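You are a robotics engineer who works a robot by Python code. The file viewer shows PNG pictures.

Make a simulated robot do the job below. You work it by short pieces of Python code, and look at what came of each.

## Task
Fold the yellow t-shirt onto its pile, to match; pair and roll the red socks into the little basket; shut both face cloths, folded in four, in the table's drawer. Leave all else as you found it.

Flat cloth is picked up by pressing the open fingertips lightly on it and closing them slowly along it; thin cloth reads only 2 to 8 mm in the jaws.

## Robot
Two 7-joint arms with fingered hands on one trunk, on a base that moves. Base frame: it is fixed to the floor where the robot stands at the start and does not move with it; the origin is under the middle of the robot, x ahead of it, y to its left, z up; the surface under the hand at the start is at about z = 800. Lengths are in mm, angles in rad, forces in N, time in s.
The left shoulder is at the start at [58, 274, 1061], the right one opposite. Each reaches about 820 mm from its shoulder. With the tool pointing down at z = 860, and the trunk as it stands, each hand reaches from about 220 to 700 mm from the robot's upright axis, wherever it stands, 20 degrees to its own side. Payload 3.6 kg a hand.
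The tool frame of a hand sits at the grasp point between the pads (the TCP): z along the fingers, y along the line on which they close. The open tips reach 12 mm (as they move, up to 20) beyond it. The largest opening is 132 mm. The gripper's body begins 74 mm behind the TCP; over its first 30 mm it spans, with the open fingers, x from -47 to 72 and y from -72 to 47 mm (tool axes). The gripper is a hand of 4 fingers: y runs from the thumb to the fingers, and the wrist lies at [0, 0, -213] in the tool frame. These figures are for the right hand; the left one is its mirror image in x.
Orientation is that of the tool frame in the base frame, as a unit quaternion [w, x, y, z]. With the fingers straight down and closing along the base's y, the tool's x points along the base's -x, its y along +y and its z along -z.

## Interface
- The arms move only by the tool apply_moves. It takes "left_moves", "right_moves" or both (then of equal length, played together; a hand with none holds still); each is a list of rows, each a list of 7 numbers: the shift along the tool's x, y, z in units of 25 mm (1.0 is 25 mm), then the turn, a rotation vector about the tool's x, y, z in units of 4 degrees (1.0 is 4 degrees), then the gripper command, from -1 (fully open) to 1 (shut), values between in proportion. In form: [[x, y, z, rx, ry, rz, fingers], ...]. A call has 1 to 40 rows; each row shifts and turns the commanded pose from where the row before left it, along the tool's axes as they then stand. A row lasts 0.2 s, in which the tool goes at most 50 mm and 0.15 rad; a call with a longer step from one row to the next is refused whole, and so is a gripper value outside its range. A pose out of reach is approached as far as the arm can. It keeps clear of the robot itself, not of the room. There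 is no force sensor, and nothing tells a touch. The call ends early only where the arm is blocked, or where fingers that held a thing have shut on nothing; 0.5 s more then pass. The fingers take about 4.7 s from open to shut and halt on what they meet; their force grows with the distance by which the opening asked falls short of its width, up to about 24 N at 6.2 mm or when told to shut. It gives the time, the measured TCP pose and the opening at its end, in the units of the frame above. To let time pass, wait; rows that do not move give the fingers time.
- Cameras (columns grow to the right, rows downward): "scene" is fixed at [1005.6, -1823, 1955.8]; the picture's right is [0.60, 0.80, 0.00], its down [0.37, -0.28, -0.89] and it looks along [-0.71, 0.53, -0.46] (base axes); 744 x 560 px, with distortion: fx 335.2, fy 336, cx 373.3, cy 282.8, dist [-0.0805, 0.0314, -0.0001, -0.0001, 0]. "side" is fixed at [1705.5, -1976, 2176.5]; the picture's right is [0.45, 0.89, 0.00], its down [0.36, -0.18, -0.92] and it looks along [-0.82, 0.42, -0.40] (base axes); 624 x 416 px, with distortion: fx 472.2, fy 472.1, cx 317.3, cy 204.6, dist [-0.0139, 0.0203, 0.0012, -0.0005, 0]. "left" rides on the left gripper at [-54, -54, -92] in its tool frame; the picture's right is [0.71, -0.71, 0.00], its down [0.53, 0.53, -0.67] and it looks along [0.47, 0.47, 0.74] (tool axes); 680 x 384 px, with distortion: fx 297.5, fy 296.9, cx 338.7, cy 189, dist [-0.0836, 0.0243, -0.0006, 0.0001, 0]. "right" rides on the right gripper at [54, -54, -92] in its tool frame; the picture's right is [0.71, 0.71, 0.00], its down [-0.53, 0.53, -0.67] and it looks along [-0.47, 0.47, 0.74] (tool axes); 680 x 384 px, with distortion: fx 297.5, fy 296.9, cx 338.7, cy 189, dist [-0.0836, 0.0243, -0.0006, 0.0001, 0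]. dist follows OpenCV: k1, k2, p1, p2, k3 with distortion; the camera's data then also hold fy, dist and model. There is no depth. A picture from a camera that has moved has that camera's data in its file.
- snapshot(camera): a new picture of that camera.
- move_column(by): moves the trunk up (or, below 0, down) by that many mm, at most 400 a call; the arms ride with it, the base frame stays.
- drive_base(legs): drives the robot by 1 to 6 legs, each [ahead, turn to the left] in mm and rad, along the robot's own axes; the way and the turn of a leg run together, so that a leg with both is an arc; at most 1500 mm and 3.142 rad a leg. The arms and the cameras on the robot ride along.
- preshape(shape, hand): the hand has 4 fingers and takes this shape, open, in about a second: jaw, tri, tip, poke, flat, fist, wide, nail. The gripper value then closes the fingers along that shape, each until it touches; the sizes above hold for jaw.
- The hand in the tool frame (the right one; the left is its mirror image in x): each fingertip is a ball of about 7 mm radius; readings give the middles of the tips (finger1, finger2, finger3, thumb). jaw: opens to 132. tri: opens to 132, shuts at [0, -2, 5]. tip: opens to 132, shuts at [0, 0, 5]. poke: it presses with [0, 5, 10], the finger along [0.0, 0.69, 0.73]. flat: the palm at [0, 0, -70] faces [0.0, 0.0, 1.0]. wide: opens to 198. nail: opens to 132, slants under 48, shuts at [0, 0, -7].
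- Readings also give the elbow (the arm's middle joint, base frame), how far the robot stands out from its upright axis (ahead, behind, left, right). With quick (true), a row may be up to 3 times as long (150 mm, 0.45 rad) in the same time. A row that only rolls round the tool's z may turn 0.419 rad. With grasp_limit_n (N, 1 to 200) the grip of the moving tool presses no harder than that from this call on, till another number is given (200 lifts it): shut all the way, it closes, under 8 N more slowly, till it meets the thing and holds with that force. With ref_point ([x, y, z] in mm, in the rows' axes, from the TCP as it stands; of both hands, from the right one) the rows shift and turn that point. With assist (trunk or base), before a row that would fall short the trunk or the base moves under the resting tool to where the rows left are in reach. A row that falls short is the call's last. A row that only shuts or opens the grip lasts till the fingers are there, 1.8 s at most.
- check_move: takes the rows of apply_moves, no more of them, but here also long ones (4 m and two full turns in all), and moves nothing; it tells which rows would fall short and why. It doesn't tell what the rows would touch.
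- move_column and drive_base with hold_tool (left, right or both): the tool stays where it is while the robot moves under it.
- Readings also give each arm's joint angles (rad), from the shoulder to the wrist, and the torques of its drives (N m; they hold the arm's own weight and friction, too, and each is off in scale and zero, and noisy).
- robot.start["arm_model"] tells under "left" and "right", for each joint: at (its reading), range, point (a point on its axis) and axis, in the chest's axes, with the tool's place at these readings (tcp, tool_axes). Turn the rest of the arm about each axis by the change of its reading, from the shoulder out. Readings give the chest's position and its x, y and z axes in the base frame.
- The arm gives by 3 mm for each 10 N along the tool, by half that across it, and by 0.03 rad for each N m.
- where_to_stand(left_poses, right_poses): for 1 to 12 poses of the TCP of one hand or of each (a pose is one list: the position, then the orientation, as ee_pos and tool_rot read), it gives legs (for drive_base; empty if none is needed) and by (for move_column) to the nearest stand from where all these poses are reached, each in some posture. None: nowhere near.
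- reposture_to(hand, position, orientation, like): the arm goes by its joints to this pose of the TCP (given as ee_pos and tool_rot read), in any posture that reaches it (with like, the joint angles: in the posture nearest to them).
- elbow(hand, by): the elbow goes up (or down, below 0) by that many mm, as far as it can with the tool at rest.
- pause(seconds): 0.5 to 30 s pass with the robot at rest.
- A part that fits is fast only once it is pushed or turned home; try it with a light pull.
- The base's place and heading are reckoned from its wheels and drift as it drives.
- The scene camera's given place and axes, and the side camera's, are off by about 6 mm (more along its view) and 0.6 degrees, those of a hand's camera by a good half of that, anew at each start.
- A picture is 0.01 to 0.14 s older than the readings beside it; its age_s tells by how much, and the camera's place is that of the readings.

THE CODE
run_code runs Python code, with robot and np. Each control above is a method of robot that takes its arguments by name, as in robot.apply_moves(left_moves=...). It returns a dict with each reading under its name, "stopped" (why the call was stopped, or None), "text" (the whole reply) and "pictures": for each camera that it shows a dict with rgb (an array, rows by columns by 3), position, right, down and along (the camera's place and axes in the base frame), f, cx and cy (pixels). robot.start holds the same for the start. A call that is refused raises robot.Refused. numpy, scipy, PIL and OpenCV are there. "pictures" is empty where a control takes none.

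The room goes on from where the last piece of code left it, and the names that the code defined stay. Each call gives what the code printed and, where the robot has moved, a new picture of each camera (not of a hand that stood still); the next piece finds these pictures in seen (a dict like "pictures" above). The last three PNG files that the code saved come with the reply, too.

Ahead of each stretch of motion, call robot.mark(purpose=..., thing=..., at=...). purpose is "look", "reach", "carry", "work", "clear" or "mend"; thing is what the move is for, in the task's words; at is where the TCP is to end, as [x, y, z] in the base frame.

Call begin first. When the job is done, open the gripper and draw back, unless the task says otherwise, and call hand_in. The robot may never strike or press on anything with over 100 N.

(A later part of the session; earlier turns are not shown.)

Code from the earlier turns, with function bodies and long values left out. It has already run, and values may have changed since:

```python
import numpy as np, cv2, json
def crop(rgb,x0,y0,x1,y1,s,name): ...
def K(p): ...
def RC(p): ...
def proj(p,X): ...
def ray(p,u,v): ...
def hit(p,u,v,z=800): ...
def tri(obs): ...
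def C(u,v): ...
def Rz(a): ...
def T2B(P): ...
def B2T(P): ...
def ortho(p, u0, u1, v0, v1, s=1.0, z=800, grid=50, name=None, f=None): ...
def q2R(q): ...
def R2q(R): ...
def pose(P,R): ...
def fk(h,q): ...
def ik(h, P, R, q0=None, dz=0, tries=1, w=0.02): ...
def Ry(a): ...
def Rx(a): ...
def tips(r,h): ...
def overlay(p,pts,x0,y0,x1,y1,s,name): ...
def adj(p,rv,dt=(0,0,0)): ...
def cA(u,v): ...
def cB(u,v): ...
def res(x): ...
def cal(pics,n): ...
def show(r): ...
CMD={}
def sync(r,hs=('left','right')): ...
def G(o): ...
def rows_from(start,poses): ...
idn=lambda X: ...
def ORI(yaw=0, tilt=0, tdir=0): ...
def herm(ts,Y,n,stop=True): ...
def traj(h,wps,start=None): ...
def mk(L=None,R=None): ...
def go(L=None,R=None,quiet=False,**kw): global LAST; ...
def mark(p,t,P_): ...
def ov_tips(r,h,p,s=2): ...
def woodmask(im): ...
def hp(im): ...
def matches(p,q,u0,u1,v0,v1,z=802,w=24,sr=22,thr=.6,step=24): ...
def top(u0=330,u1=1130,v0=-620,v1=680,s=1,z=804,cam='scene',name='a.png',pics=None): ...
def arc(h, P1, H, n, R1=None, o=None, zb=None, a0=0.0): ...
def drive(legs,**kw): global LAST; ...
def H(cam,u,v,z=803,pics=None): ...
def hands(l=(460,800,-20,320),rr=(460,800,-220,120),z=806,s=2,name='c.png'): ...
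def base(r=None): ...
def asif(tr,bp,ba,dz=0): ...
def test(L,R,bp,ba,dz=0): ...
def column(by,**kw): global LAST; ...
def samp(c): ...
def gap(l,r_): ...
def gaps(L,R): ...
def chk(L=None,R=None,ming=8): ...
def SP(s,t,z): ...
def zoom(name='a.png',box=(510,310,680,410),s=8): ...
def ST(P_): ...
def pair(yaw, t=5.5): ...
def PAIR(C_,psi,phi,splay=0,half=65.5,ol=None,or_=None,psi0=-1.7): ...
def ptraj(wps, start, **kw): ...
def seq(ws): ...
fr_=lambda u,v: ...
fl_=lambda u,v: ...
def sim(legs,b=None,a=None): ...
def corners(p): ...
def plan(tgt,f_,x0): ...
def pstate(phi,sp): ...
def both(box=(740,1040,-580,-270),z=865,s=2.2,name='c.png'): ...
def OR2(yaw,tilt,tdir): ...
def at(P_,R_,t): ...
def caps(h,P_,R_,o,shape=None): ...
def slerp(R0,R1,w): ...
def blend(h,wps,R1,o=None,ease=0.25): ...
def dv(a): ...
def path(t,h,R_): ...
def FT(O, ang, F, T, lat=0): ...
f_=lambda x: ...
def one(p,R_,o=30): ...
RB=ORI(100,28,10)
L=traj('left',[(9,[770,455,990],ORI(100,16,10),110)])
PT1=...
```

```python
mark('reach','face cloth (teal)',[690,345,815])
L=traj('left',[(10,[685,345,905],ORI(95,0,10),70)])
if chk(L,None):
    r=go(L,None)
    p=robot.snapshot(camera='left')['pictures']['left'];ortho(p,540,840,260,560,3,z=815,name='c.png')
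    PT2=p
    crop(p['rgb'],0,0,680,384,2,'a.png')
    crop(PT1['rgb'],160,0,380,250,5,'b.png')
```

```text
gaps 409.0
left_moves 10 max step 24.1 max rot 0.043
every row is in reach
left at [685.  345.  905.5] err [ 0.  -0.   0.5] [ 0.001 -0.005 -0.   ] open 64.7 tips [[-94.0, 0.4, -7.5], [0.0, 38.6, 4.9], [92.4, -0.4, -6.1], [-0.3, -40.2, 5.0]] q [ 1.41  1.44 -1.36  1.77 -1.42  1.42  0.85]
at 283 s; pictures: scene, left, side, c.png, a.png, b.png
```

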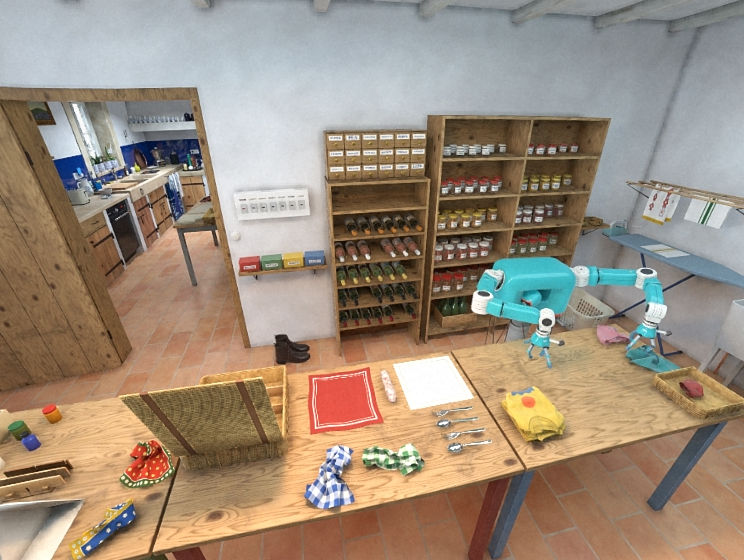

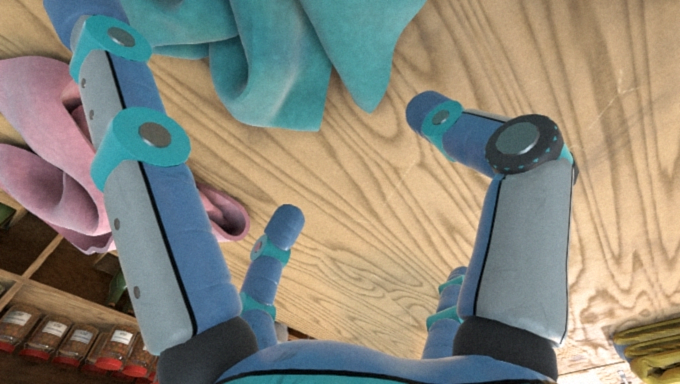

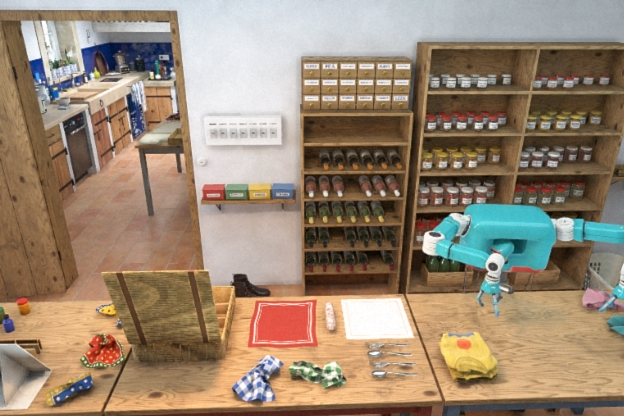

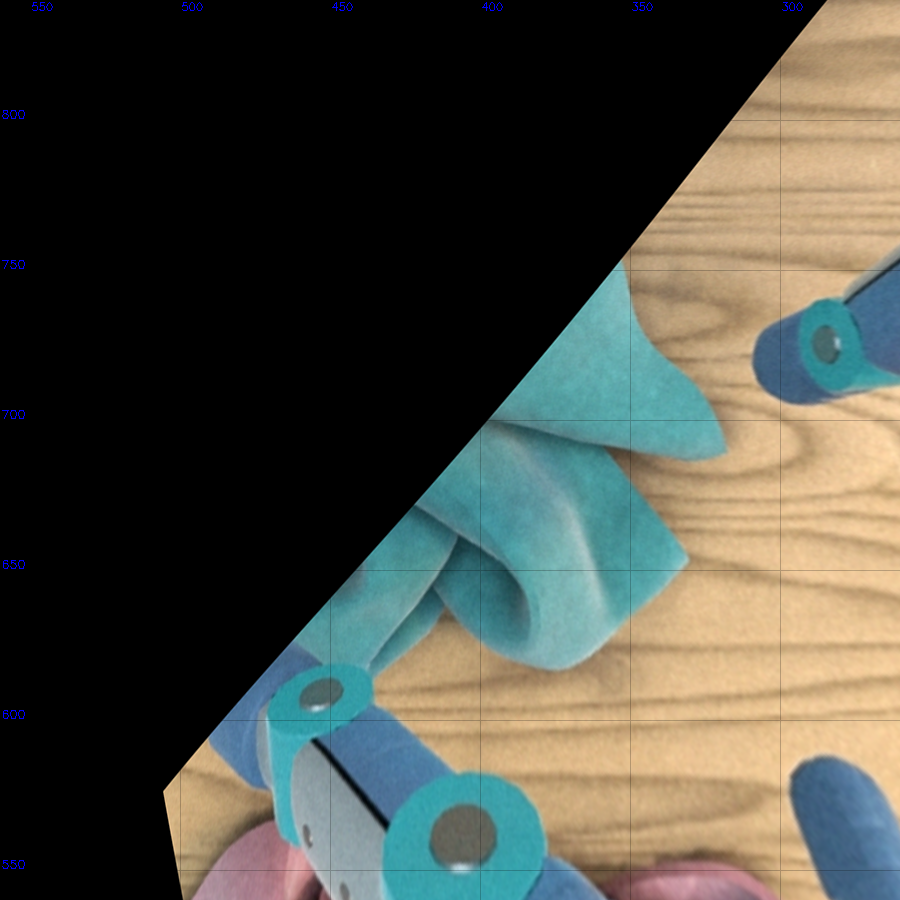

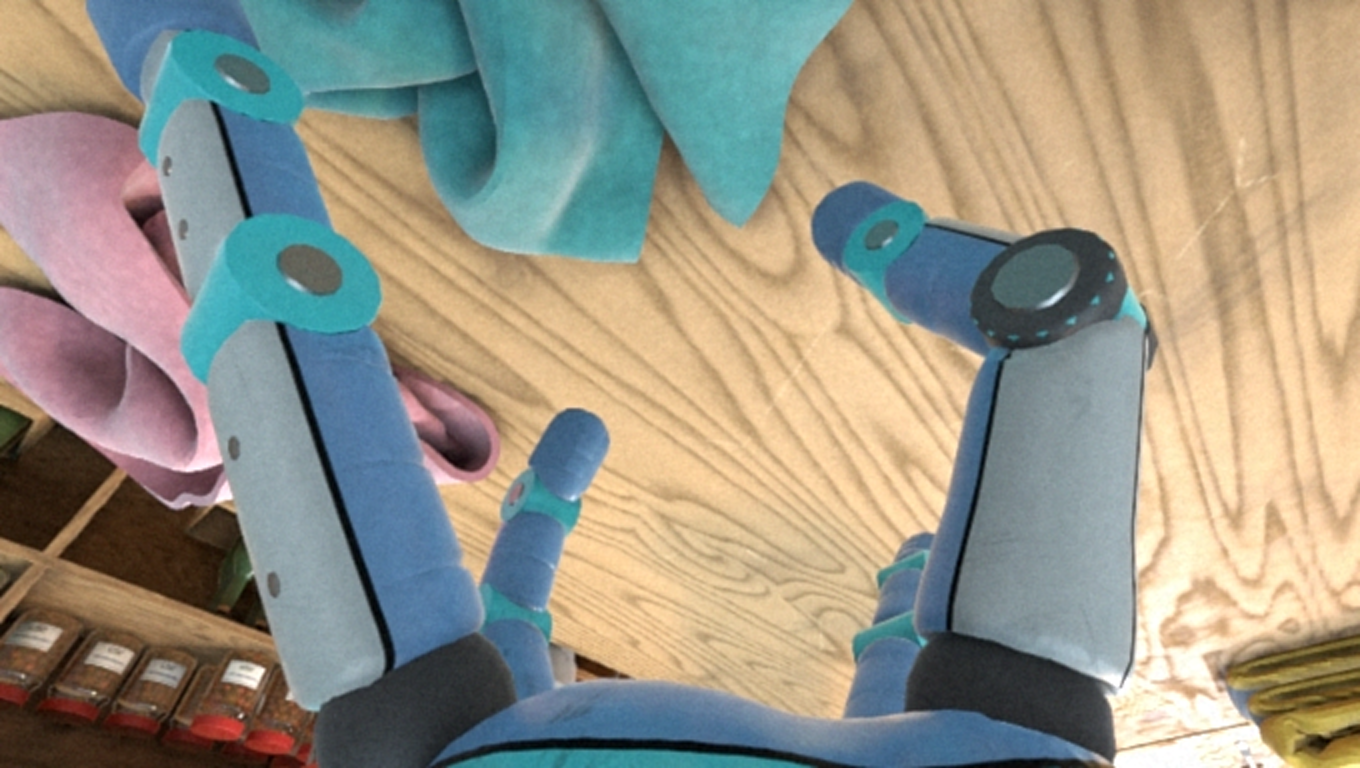

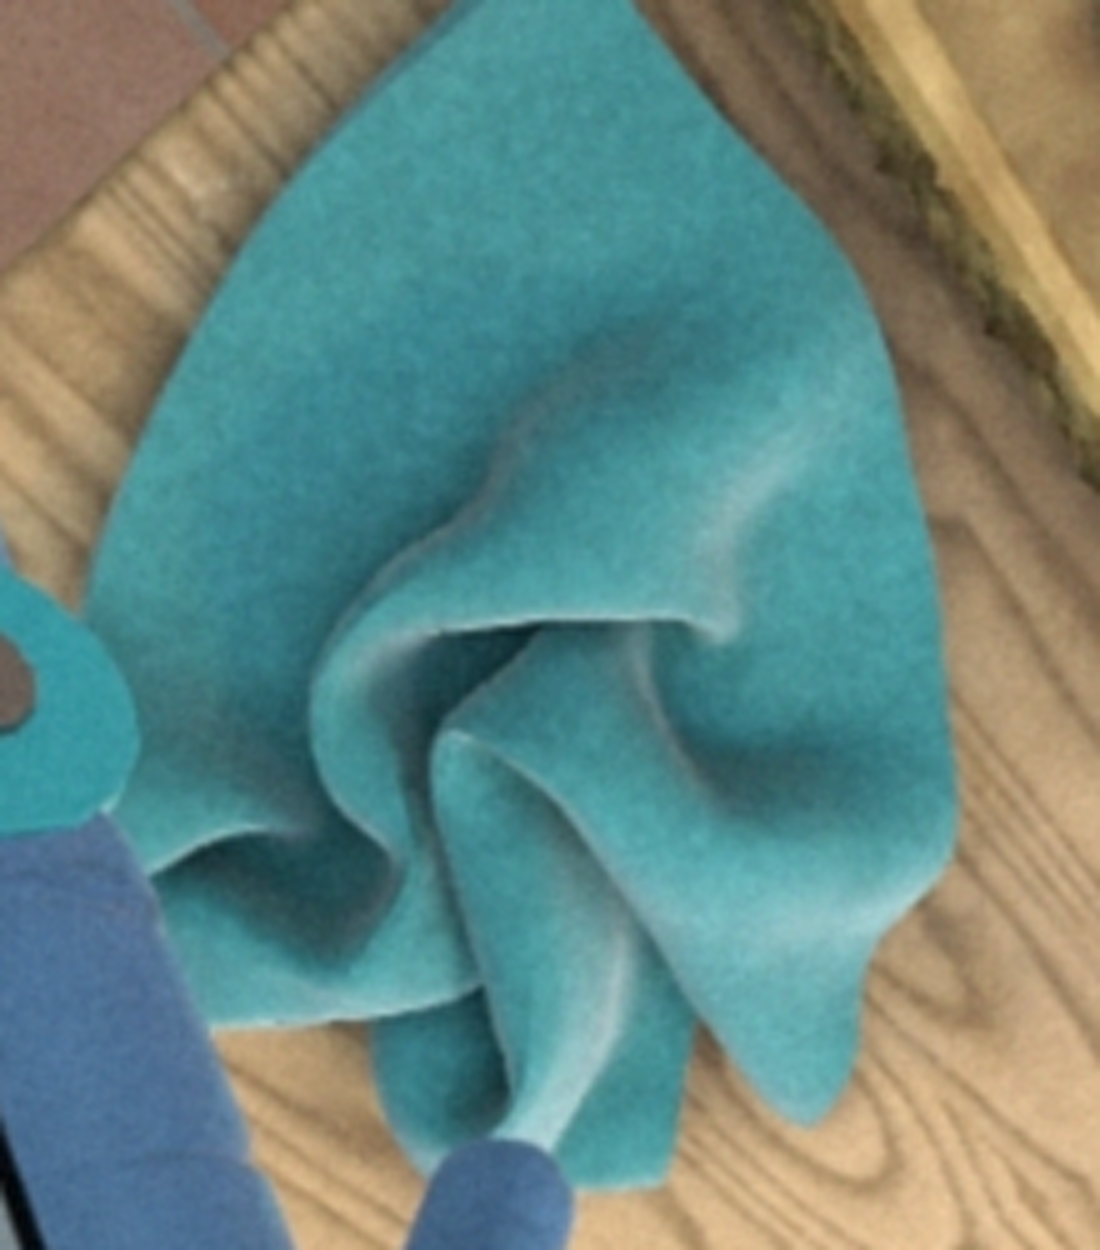

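```python
g=np.array([714,349,810.]);Rg=ORI(88)
mark('reach','face cloth (teal)',g)
L=traj('left',[(6,g+[0,0,28],Rg,34),(9,g,Rg,30),(17,g+[2,0,0.5],Rg,0),(18,None,None,0)])
if chk(L,None):
    r=go(L,None)
```

```text
gaps 410.0
left_moves 18 max step 16.3 max rot 0.029
every row is in reach
left at [716.3 349.2 813. ] err [0.3 0.2 2.5] [ 0.004 -0.001  0.001] open 14.8 tips [[-87.0, 0.4, -2.4], [0.0, 7.2, 1.5], [77.5, -0.4, 3.2], [-0.7, -8.1, 1.7]] q [ 1.29  1.29 -1.44  1.58 -1.51  1.26  0.65]
at 289 s; pictures: scene, left, side
```

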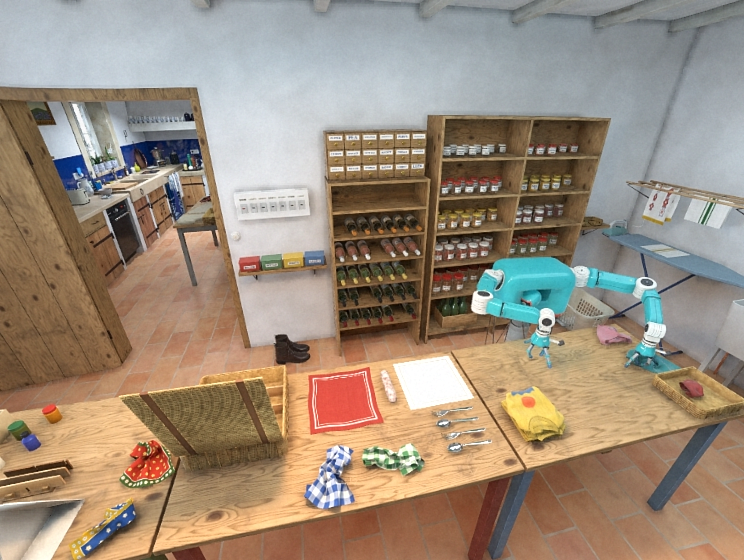

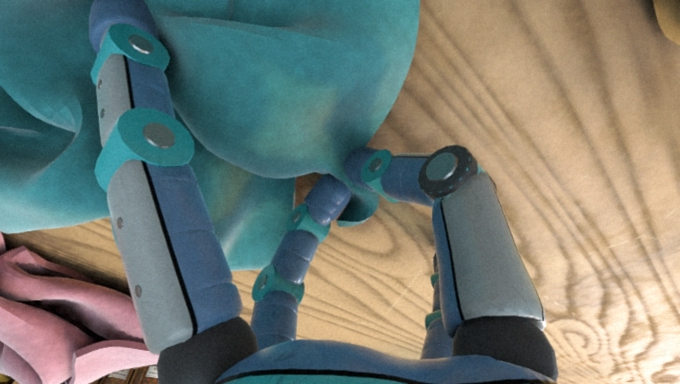

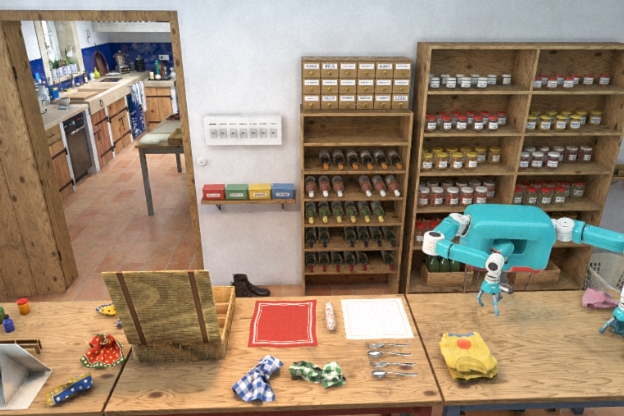

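```python
mark('carry','face cloth (teal)',[605,-35,822])
L=traj('left',[(4,[713,332,848]),(10,[672,210,858],ORI(90)),(16,[618,70,850],ORI(90)),(23,[605,-35,822],ORI(88))])
if chk(L,None):
    r=go(L,None)
    top(380,880,-200,560,1.5,810,name='b.png')
    zoom('a.png',(520,305,680,400),8)
```

```text
gaps 94.0
left_moves 23 max step 27.4 max rot 0.008
every row is in reach
left at [603.8 -34.8 821.9] err [-1.2  0.2 -0.1] [ 0.     0.    -0.006] open 14.8 tips [[-75.1, -0.2, 4.4], [-0.5, 7.0, 1.4], [74.6, 0.0, 3.7], [-0.7, -8.1, 1.7]] q [ 1.55  0.43 -1.45  1.57 -1.61  1.38  1.54]
at 294 s; pictures: scene, left, side, b.png, a.png
```

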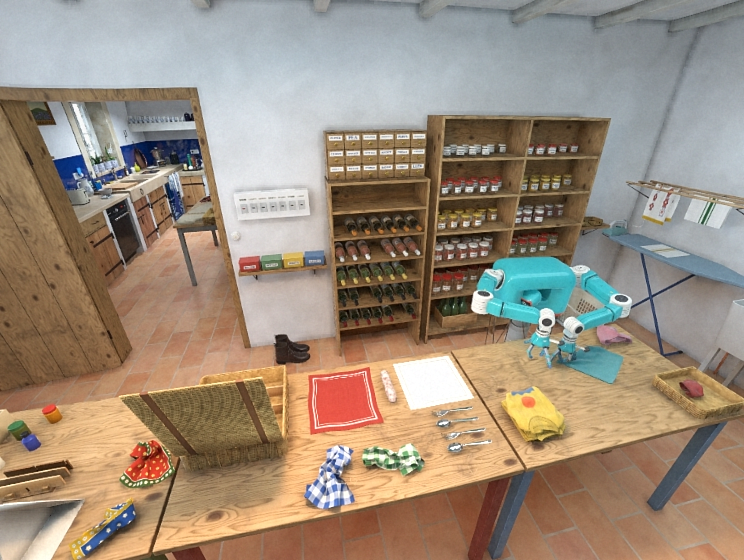

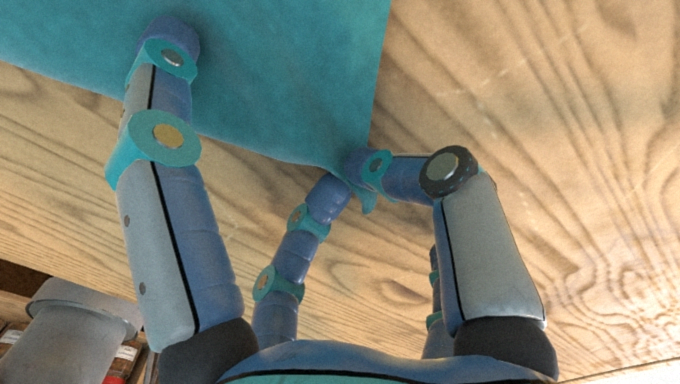

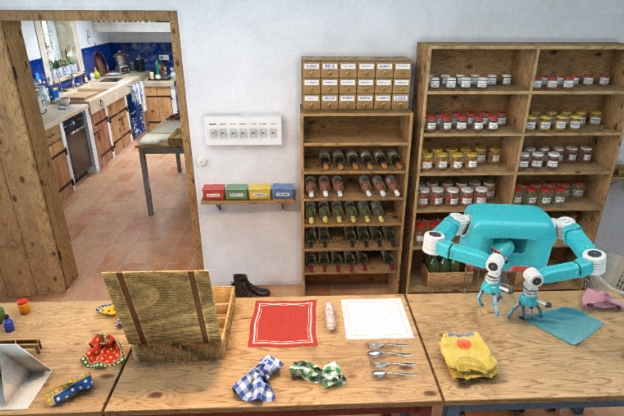

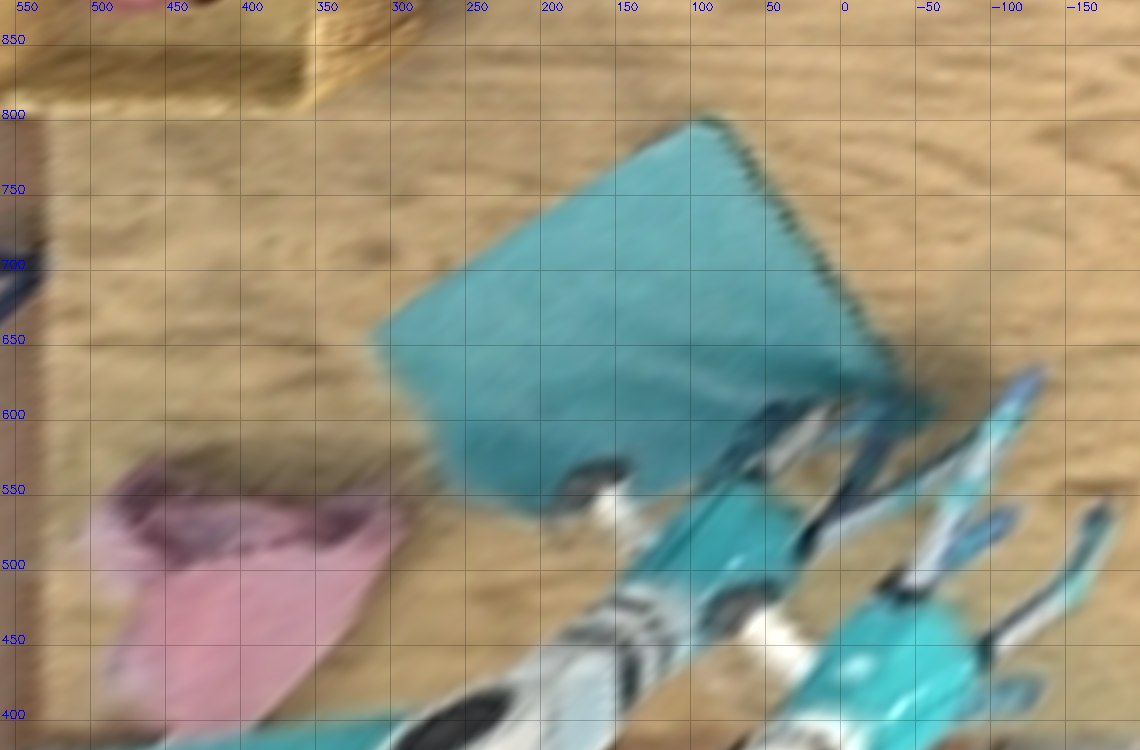

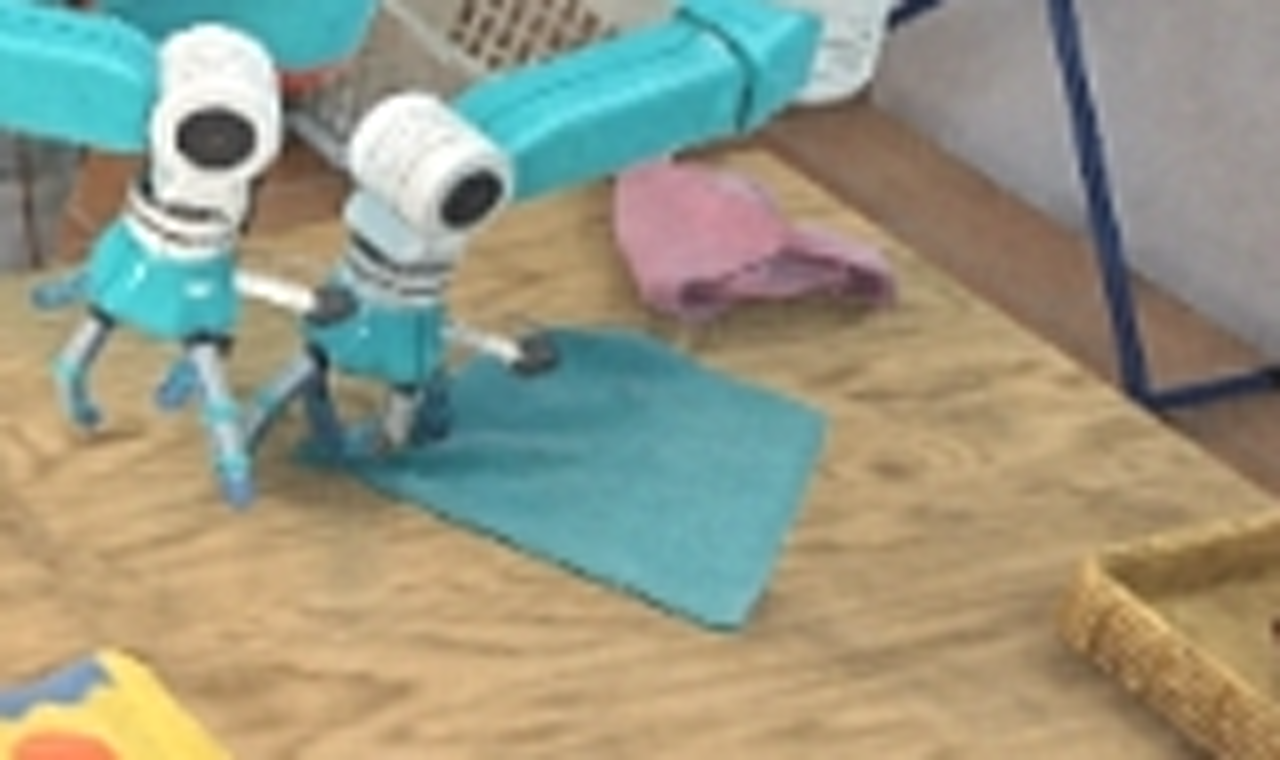

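```python
mark('reach','face cloth (teal)',[770,100,812])
p0=CMD['left'][0].copy()
L=traj('left',[(2,p0+[0,0,-8],None,0),(8,p0+[0,0,-7],None,32),(11,p0+[8,10,35],ORI(80),34),(25,[768,100,885],ORI(-8),34)])
R=traj('right',[(10,None,None,38),(25,[596,-40,885],ORI(84),34)])
L=L[:11]+[(p,slerp(L[10][1],ORI(-8),(i+1)/14),o) for i,(p,_,o) in enumerate(L[11:])]
R=[(p,slerp(CMD['right'][1],ORI(84),min(1,max(0,(i-7)/17))),o) for i,(p,_,o) in enumerate(R)]
if chk(L,R):
    r=go(L,R)
    P_=hands((680,880,0,200),(500,700,-140,60),z=805,s=2.8)
    top(380,880,-200,560,1.5,805,name='b.png')
```

```text
gaps [94, 94, 94, 94, 94, 94, 94, 94, 95, 90, 88, 90, 79, 71, 64, 59, 57, 57, 58, 61, 64, 66, 68, 69, 70]
left_moves 25 max step 20.1 max rot 0.11
right_moves 25 max step 20.0 max rot 0.099
every row is in reach
left at [767.7  99.7 885.1] err [-0.3 -0.3  0.1] [ 0.    -0.002 -0.002] open 33.6 tips [[-93.2, 0.1, -6.8], [0.2, 22.8, 5.3], [97.2, 0.0, -10.2], [0.5, -23.9, 5.4]] q [ 1.55  0.66 -1.35  1.17 -1.51  1.5  -0.76]
right at [596.1 -39.6 885.1] err [0.1 0.4 0.1] [-0.002 -0.006  0.001] open 33.9 tips [[96.1, -0.3, -9.7], [-0.6, 24.2, 4.8], [-91.7, -0.3, -6.0], [0.4, -24.2, 4.6]] q [ 1.64  0.42 -1.36  1.57 -1.53  1.49  1.45]
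at 300 s; pictures: scene, right, left, side, c.png, b.png
```

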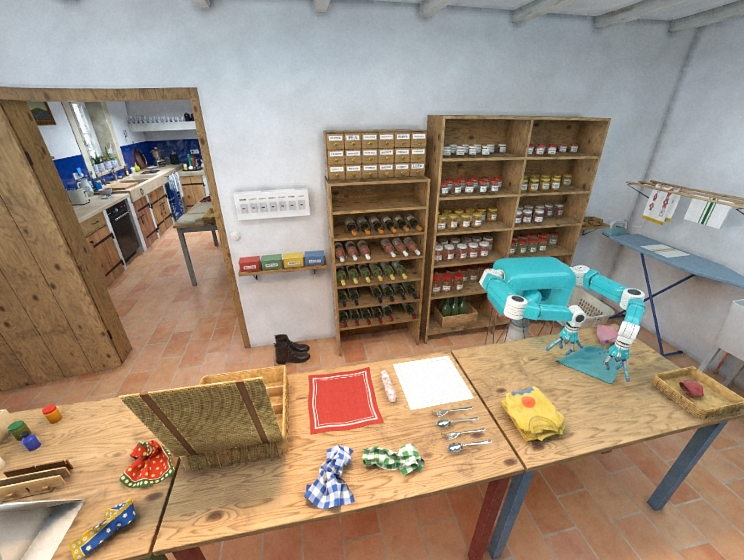

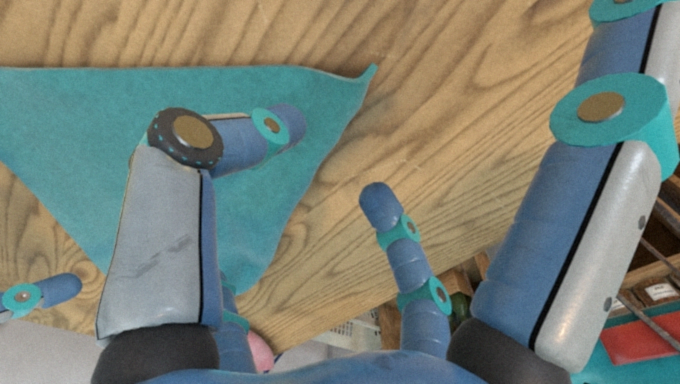

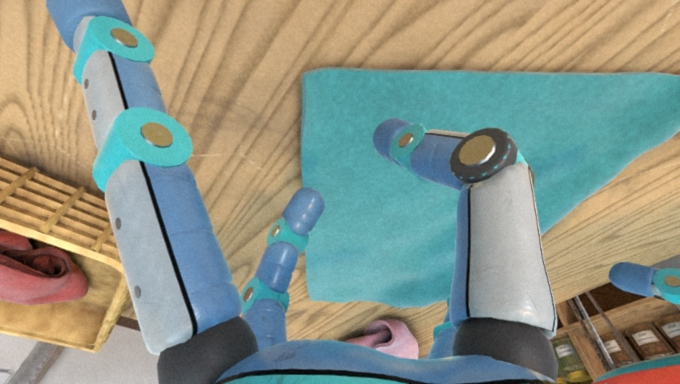

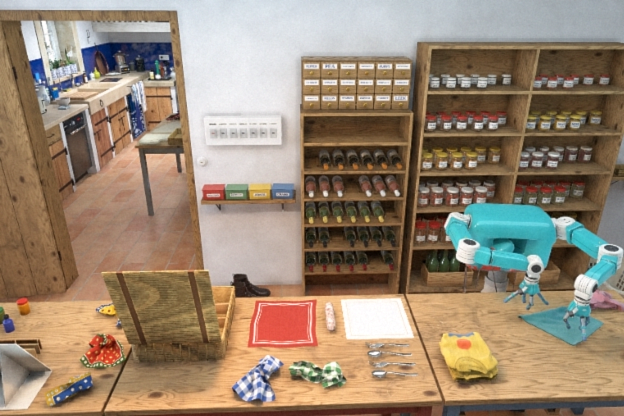

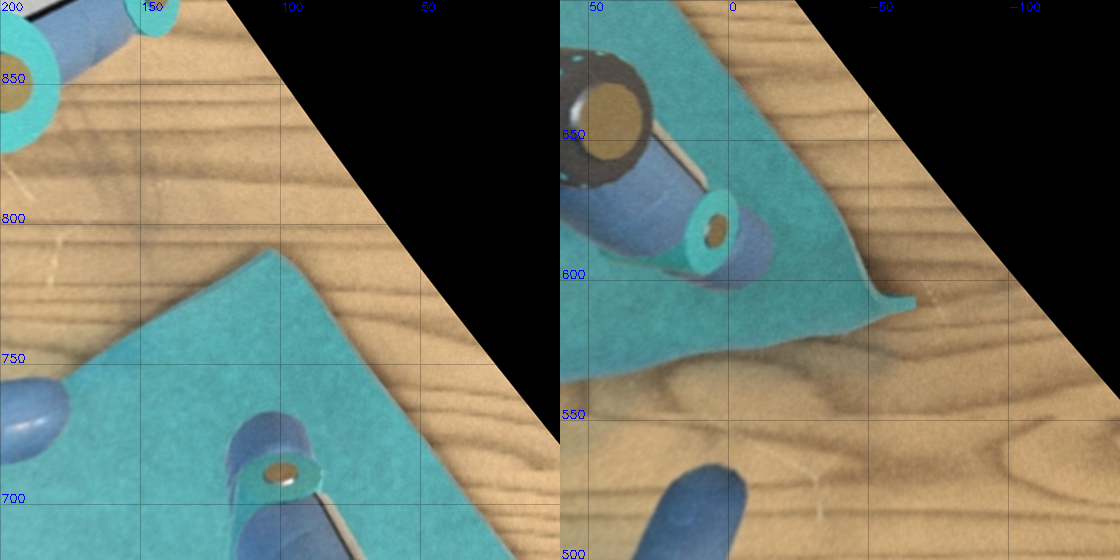

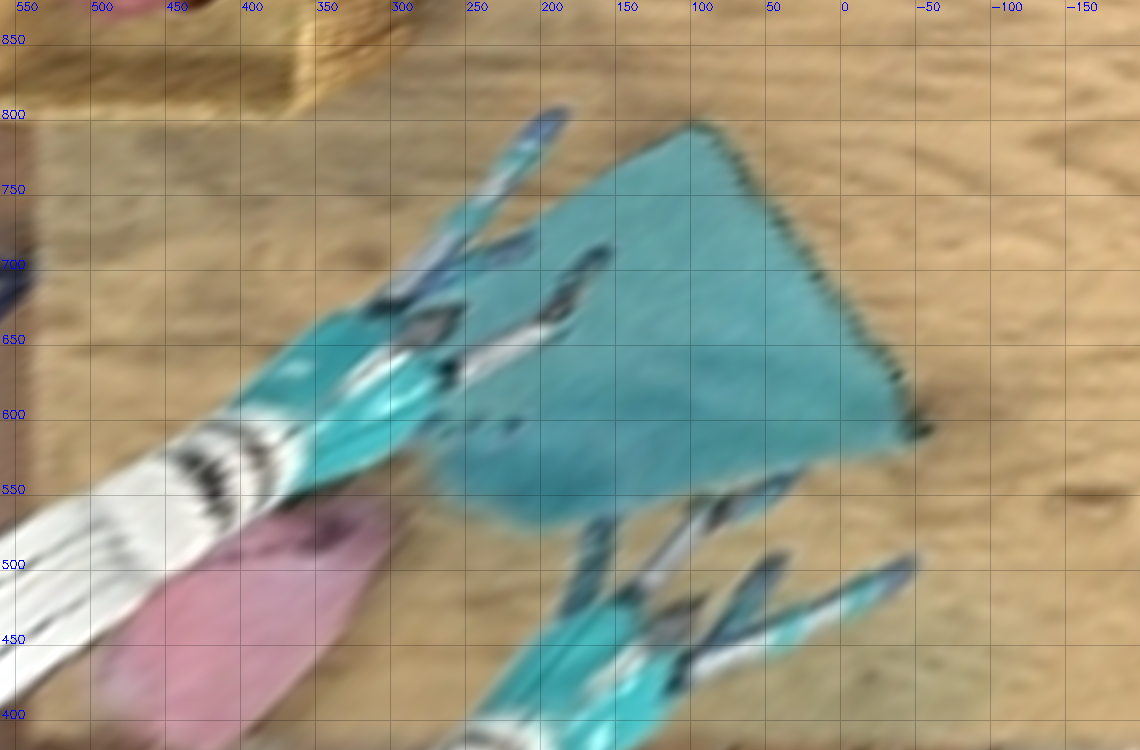

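```python
ga=np.array([764,107,809.5]);gb=np.array([600,-42,809.5]);Ra=ORI(-10);Rb=ORI(80)
mark('reach','face cloth (teal)',ga)
L=traj('left',[(5,ga+[0,0,14],Ra,31),(8,ga,Ra,31),(16,ga+10*dv(260)+[0,0,1],Ra,0),(17,None,None,0)])
R=traj('right',[(5,gb+[0,0,14],Rb,31),(8,gb,Rb,31),(16,gb+6*dv(-10)+[0,0,1],Rb,0),(17,None,None,0)])
if chk(L,R):
    r=go(L,R)
```

```text
gaps [70, 70, 70, 70, 71, 71, 71, 71, 70, 69, 67, 65, 63, 61, 59, 59, 59]
left_moves 17 max step 16.8 max rot 0.01
right_moves 17 max step 16.7 max rot 0.021
every row is in reach
left at [761.5  97.2 816. ] err [-0.7  0.   5.5] [ 0.004 -0.002 -0.   ] open 0.0 tips [[-77.8, 0.2, 3.2], [-0.5, 4.9, 7.7], [78.2, -0.8, 3.4], [0.0, -1.4, 5.7]] q [ 1.45  0.61 -1.39  1.15 -1.57  1.4  -0.79]
right at [605.8 -42.6 811.1] err [-0.1  0.4  0.6] [ 0.002 -0.004 -0.004] open 14.0 tips [[83.0, -0.1, 0.3], [-0.3, 7.1, 0.7], [-76.0, -0.1, 4.2], [0.3, -8.1, 3.0]] q [ 1.53  0.36 -1.44  1.49 -1.64  1.38  1.47]
at 307 s; pictures: scene, right, left, side
```

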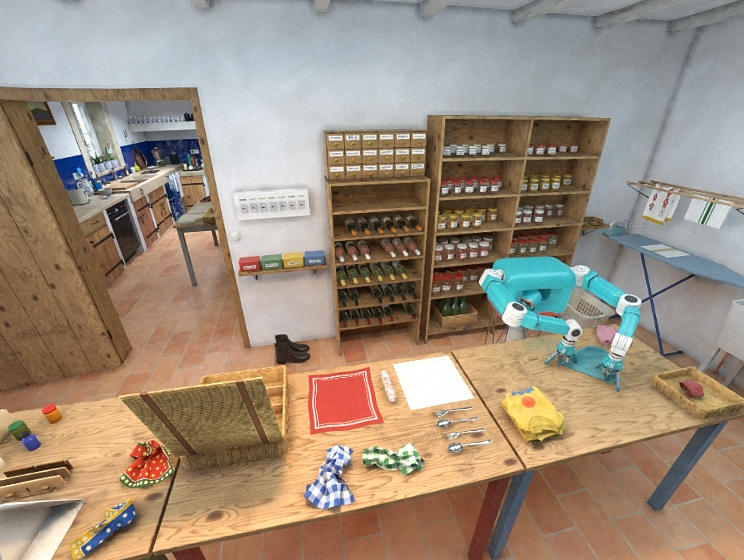

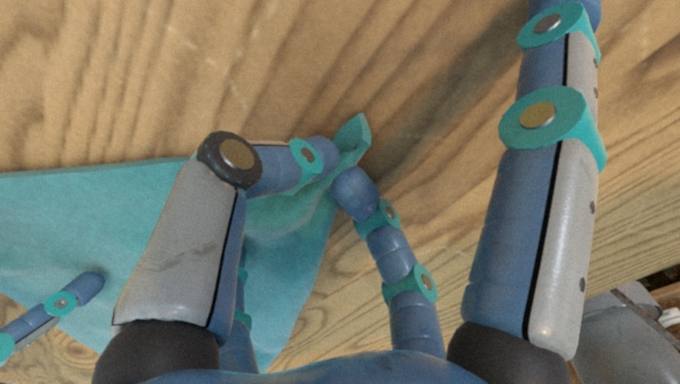

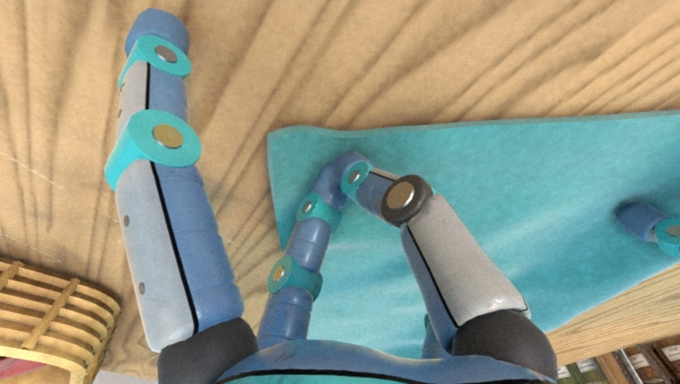

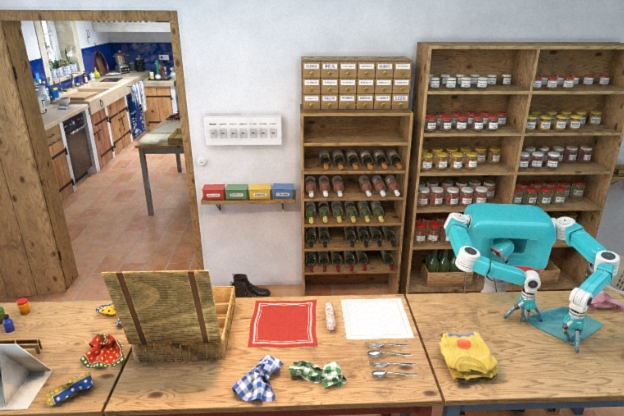

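```python
p=seen['left'];ortho(p,700,840,30,190,5,z=805,name='c.png')
```

```text
at 307 s; pictures: c.png
```

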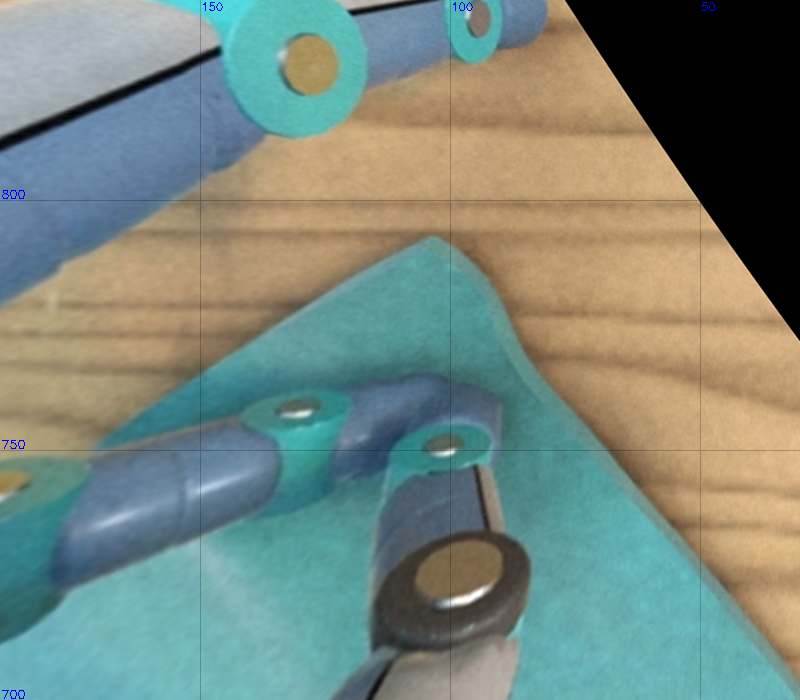

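```python
A_=np.array([792,103,0.]);ga=A_+40*dv(170)+[0,0,811]
mark('mend','face cloth (teal)',ga)
L=traj('left',[(2,CMD['left'][0]+[0,0,14],Ra,8),(10,ga+[0,0,14],Ra,54),(13,ga,Ra,54)])
if chk(L,None):
    r=go(L,None)
    L=traj('left',[(10,ga+12*dv(260),Ra,18)])
    r=go(L,None)
```

```text
gaps [59, 60, 60, 61, 62, 63, 64, 65, 66, 66, 66, 65, 65]
left_moves 13 max step 7.0 max rot 0.0
every row is in reach
left at [751.7 109.9 814. ] err [-0.9 -0.1  3. ] [ 0.002  0.    -0.   ] open 54.3 tips [[-95.8, 0.1, -9.6], [-0.2, 34.3, 5.2], [96.4, -0.4, -10.0], [-0.1, -33.4, 5.1]] q [ 1.43  0.67 -1.39  1.24 -1.58  1.39 -0.76]
left at [749.3  98.1 812.4] err [-1.2  0.   1.4] [ 0.002  0.    -0.002] open 7.6 tips [[-80.7, -0.1, 1.1], [0.1, -1.3, 1.0], [79.9, -0.4, 2.1], [0.5, -11.8, 2.8]] q [ 1.44  0.64 -1.39  1.23 -1.58  1.39 -0.74]
at 313 s; pictures: scene, left, side
```

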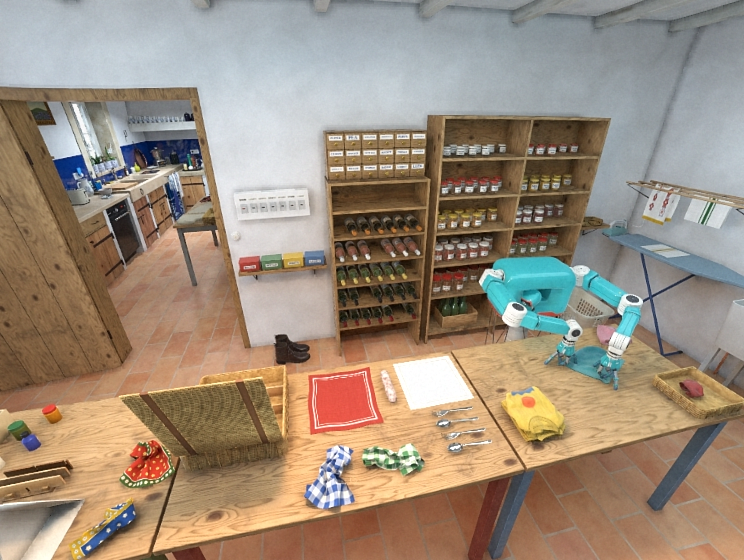

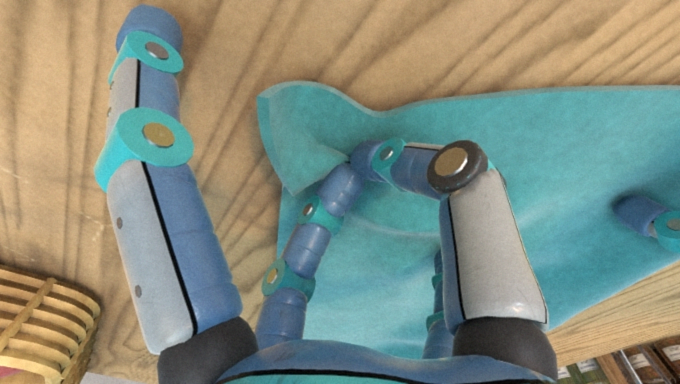

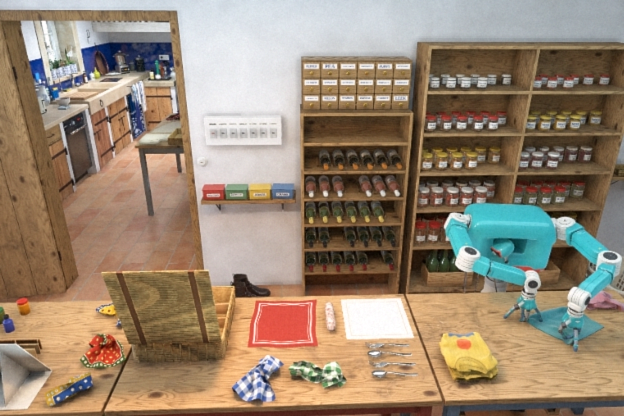

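```python
mark('work','face cloth (teal)',[690,-80,1100])
pL=CMD['left'][0].copy();pR=CMD['right'][0].copy()
L=traj('left',[(2,pL,None,0),(7,pL+[-6,2,50],None,0)])
R=traj('right',[(2,pR,None,0),(7,pR+[-6,2,50],None,0)])
r=go(L,R)
zoom('a.png',(520,305,680,400),8)
```

```text
left at [743.8 100.4 861.2] err [-0.7  0.3  0.2] [ 0.002  0.    -0.002] open 0.0 tips [[-91.3, -0.6, -4.8], [-0.1, 4.5, 7.0], [90.9, 1.2, -4.9], [0.1, -5.3, 6.7]] q [ 1.5   0.7  -1.36  1.31 -1.54  1.46 -0.71]
right at [600.3 -41.3 860.6] err [ 0.4 -0.2  0.1] [-0.002 -0.003 -0.004] open 14.0 tips [[83.0, -0.1, 0.3], [-0.3, 7.1, 0.7], [-74.5, 1.1, 4.4], [0.3, -8.1, 3.0]] q [ 1.6   0.4  -1.39  1.55 -1.57  1.46  1.51]
at 316 s; pictures: scene, right, left, side, a.png
```

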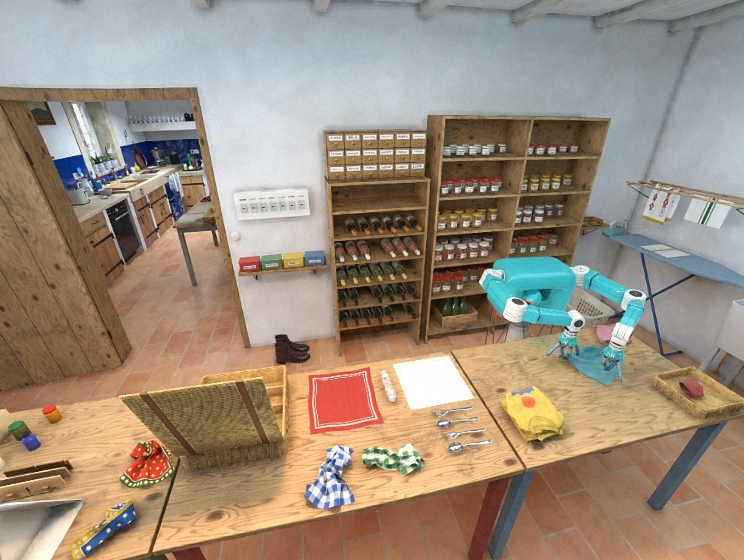

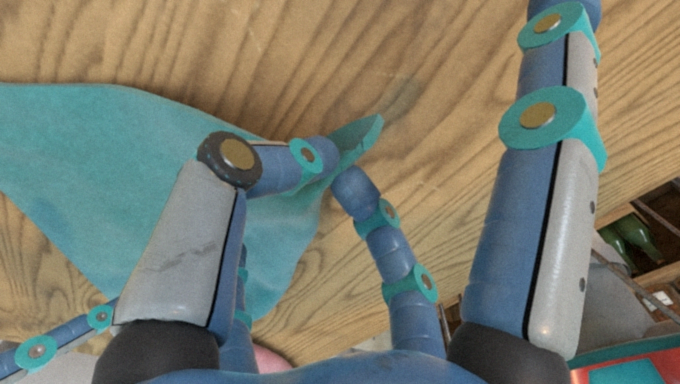

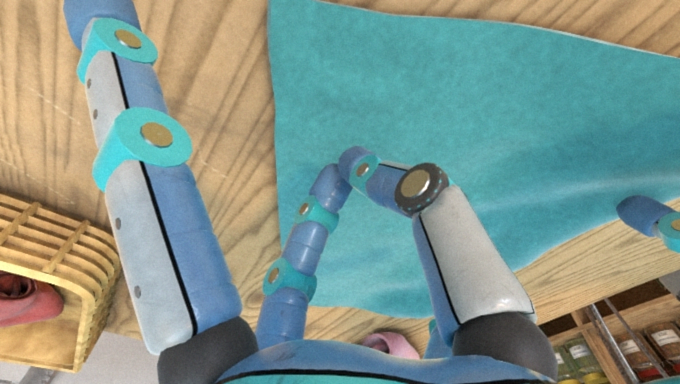

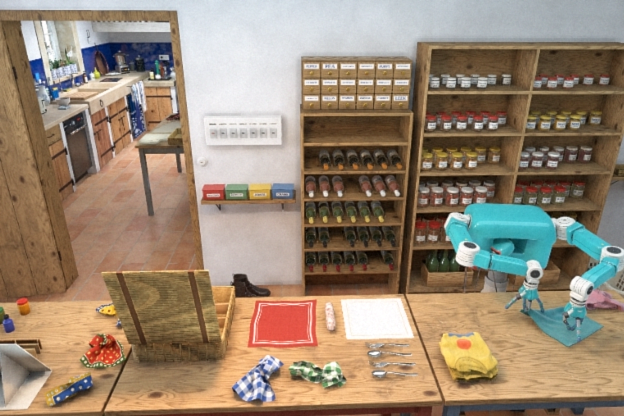

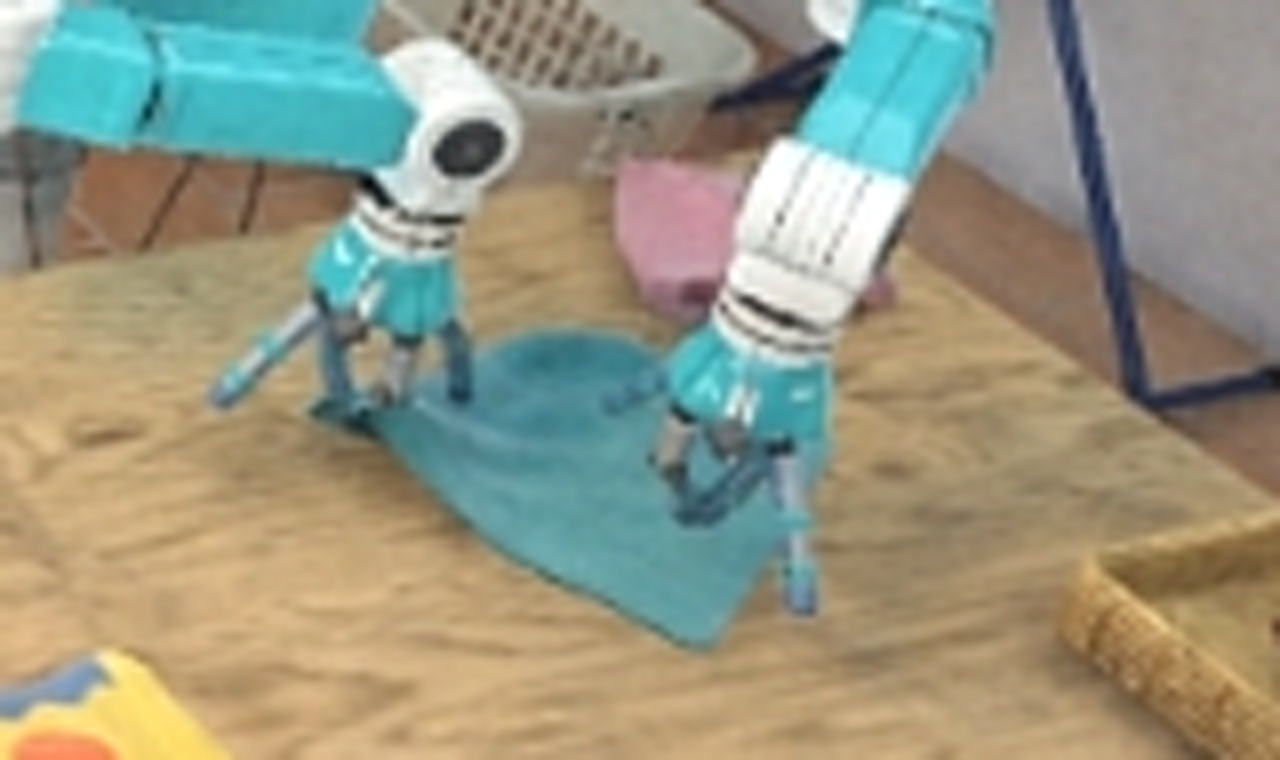

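```python
p=robot.snapshot(camera='left')['pictures']['left'];ortho(p,660,840,0,220,4,z=805,name='c.png')
top(500,880,-120,360,2.2,805,name='b.png')
crop(robot.snapshot(camera='side')['pictures']['side']['rgb'],510,280,620,355,10,'a.png')
```

```text
at 317 s; pictures: c.png, b.png, a.png
```

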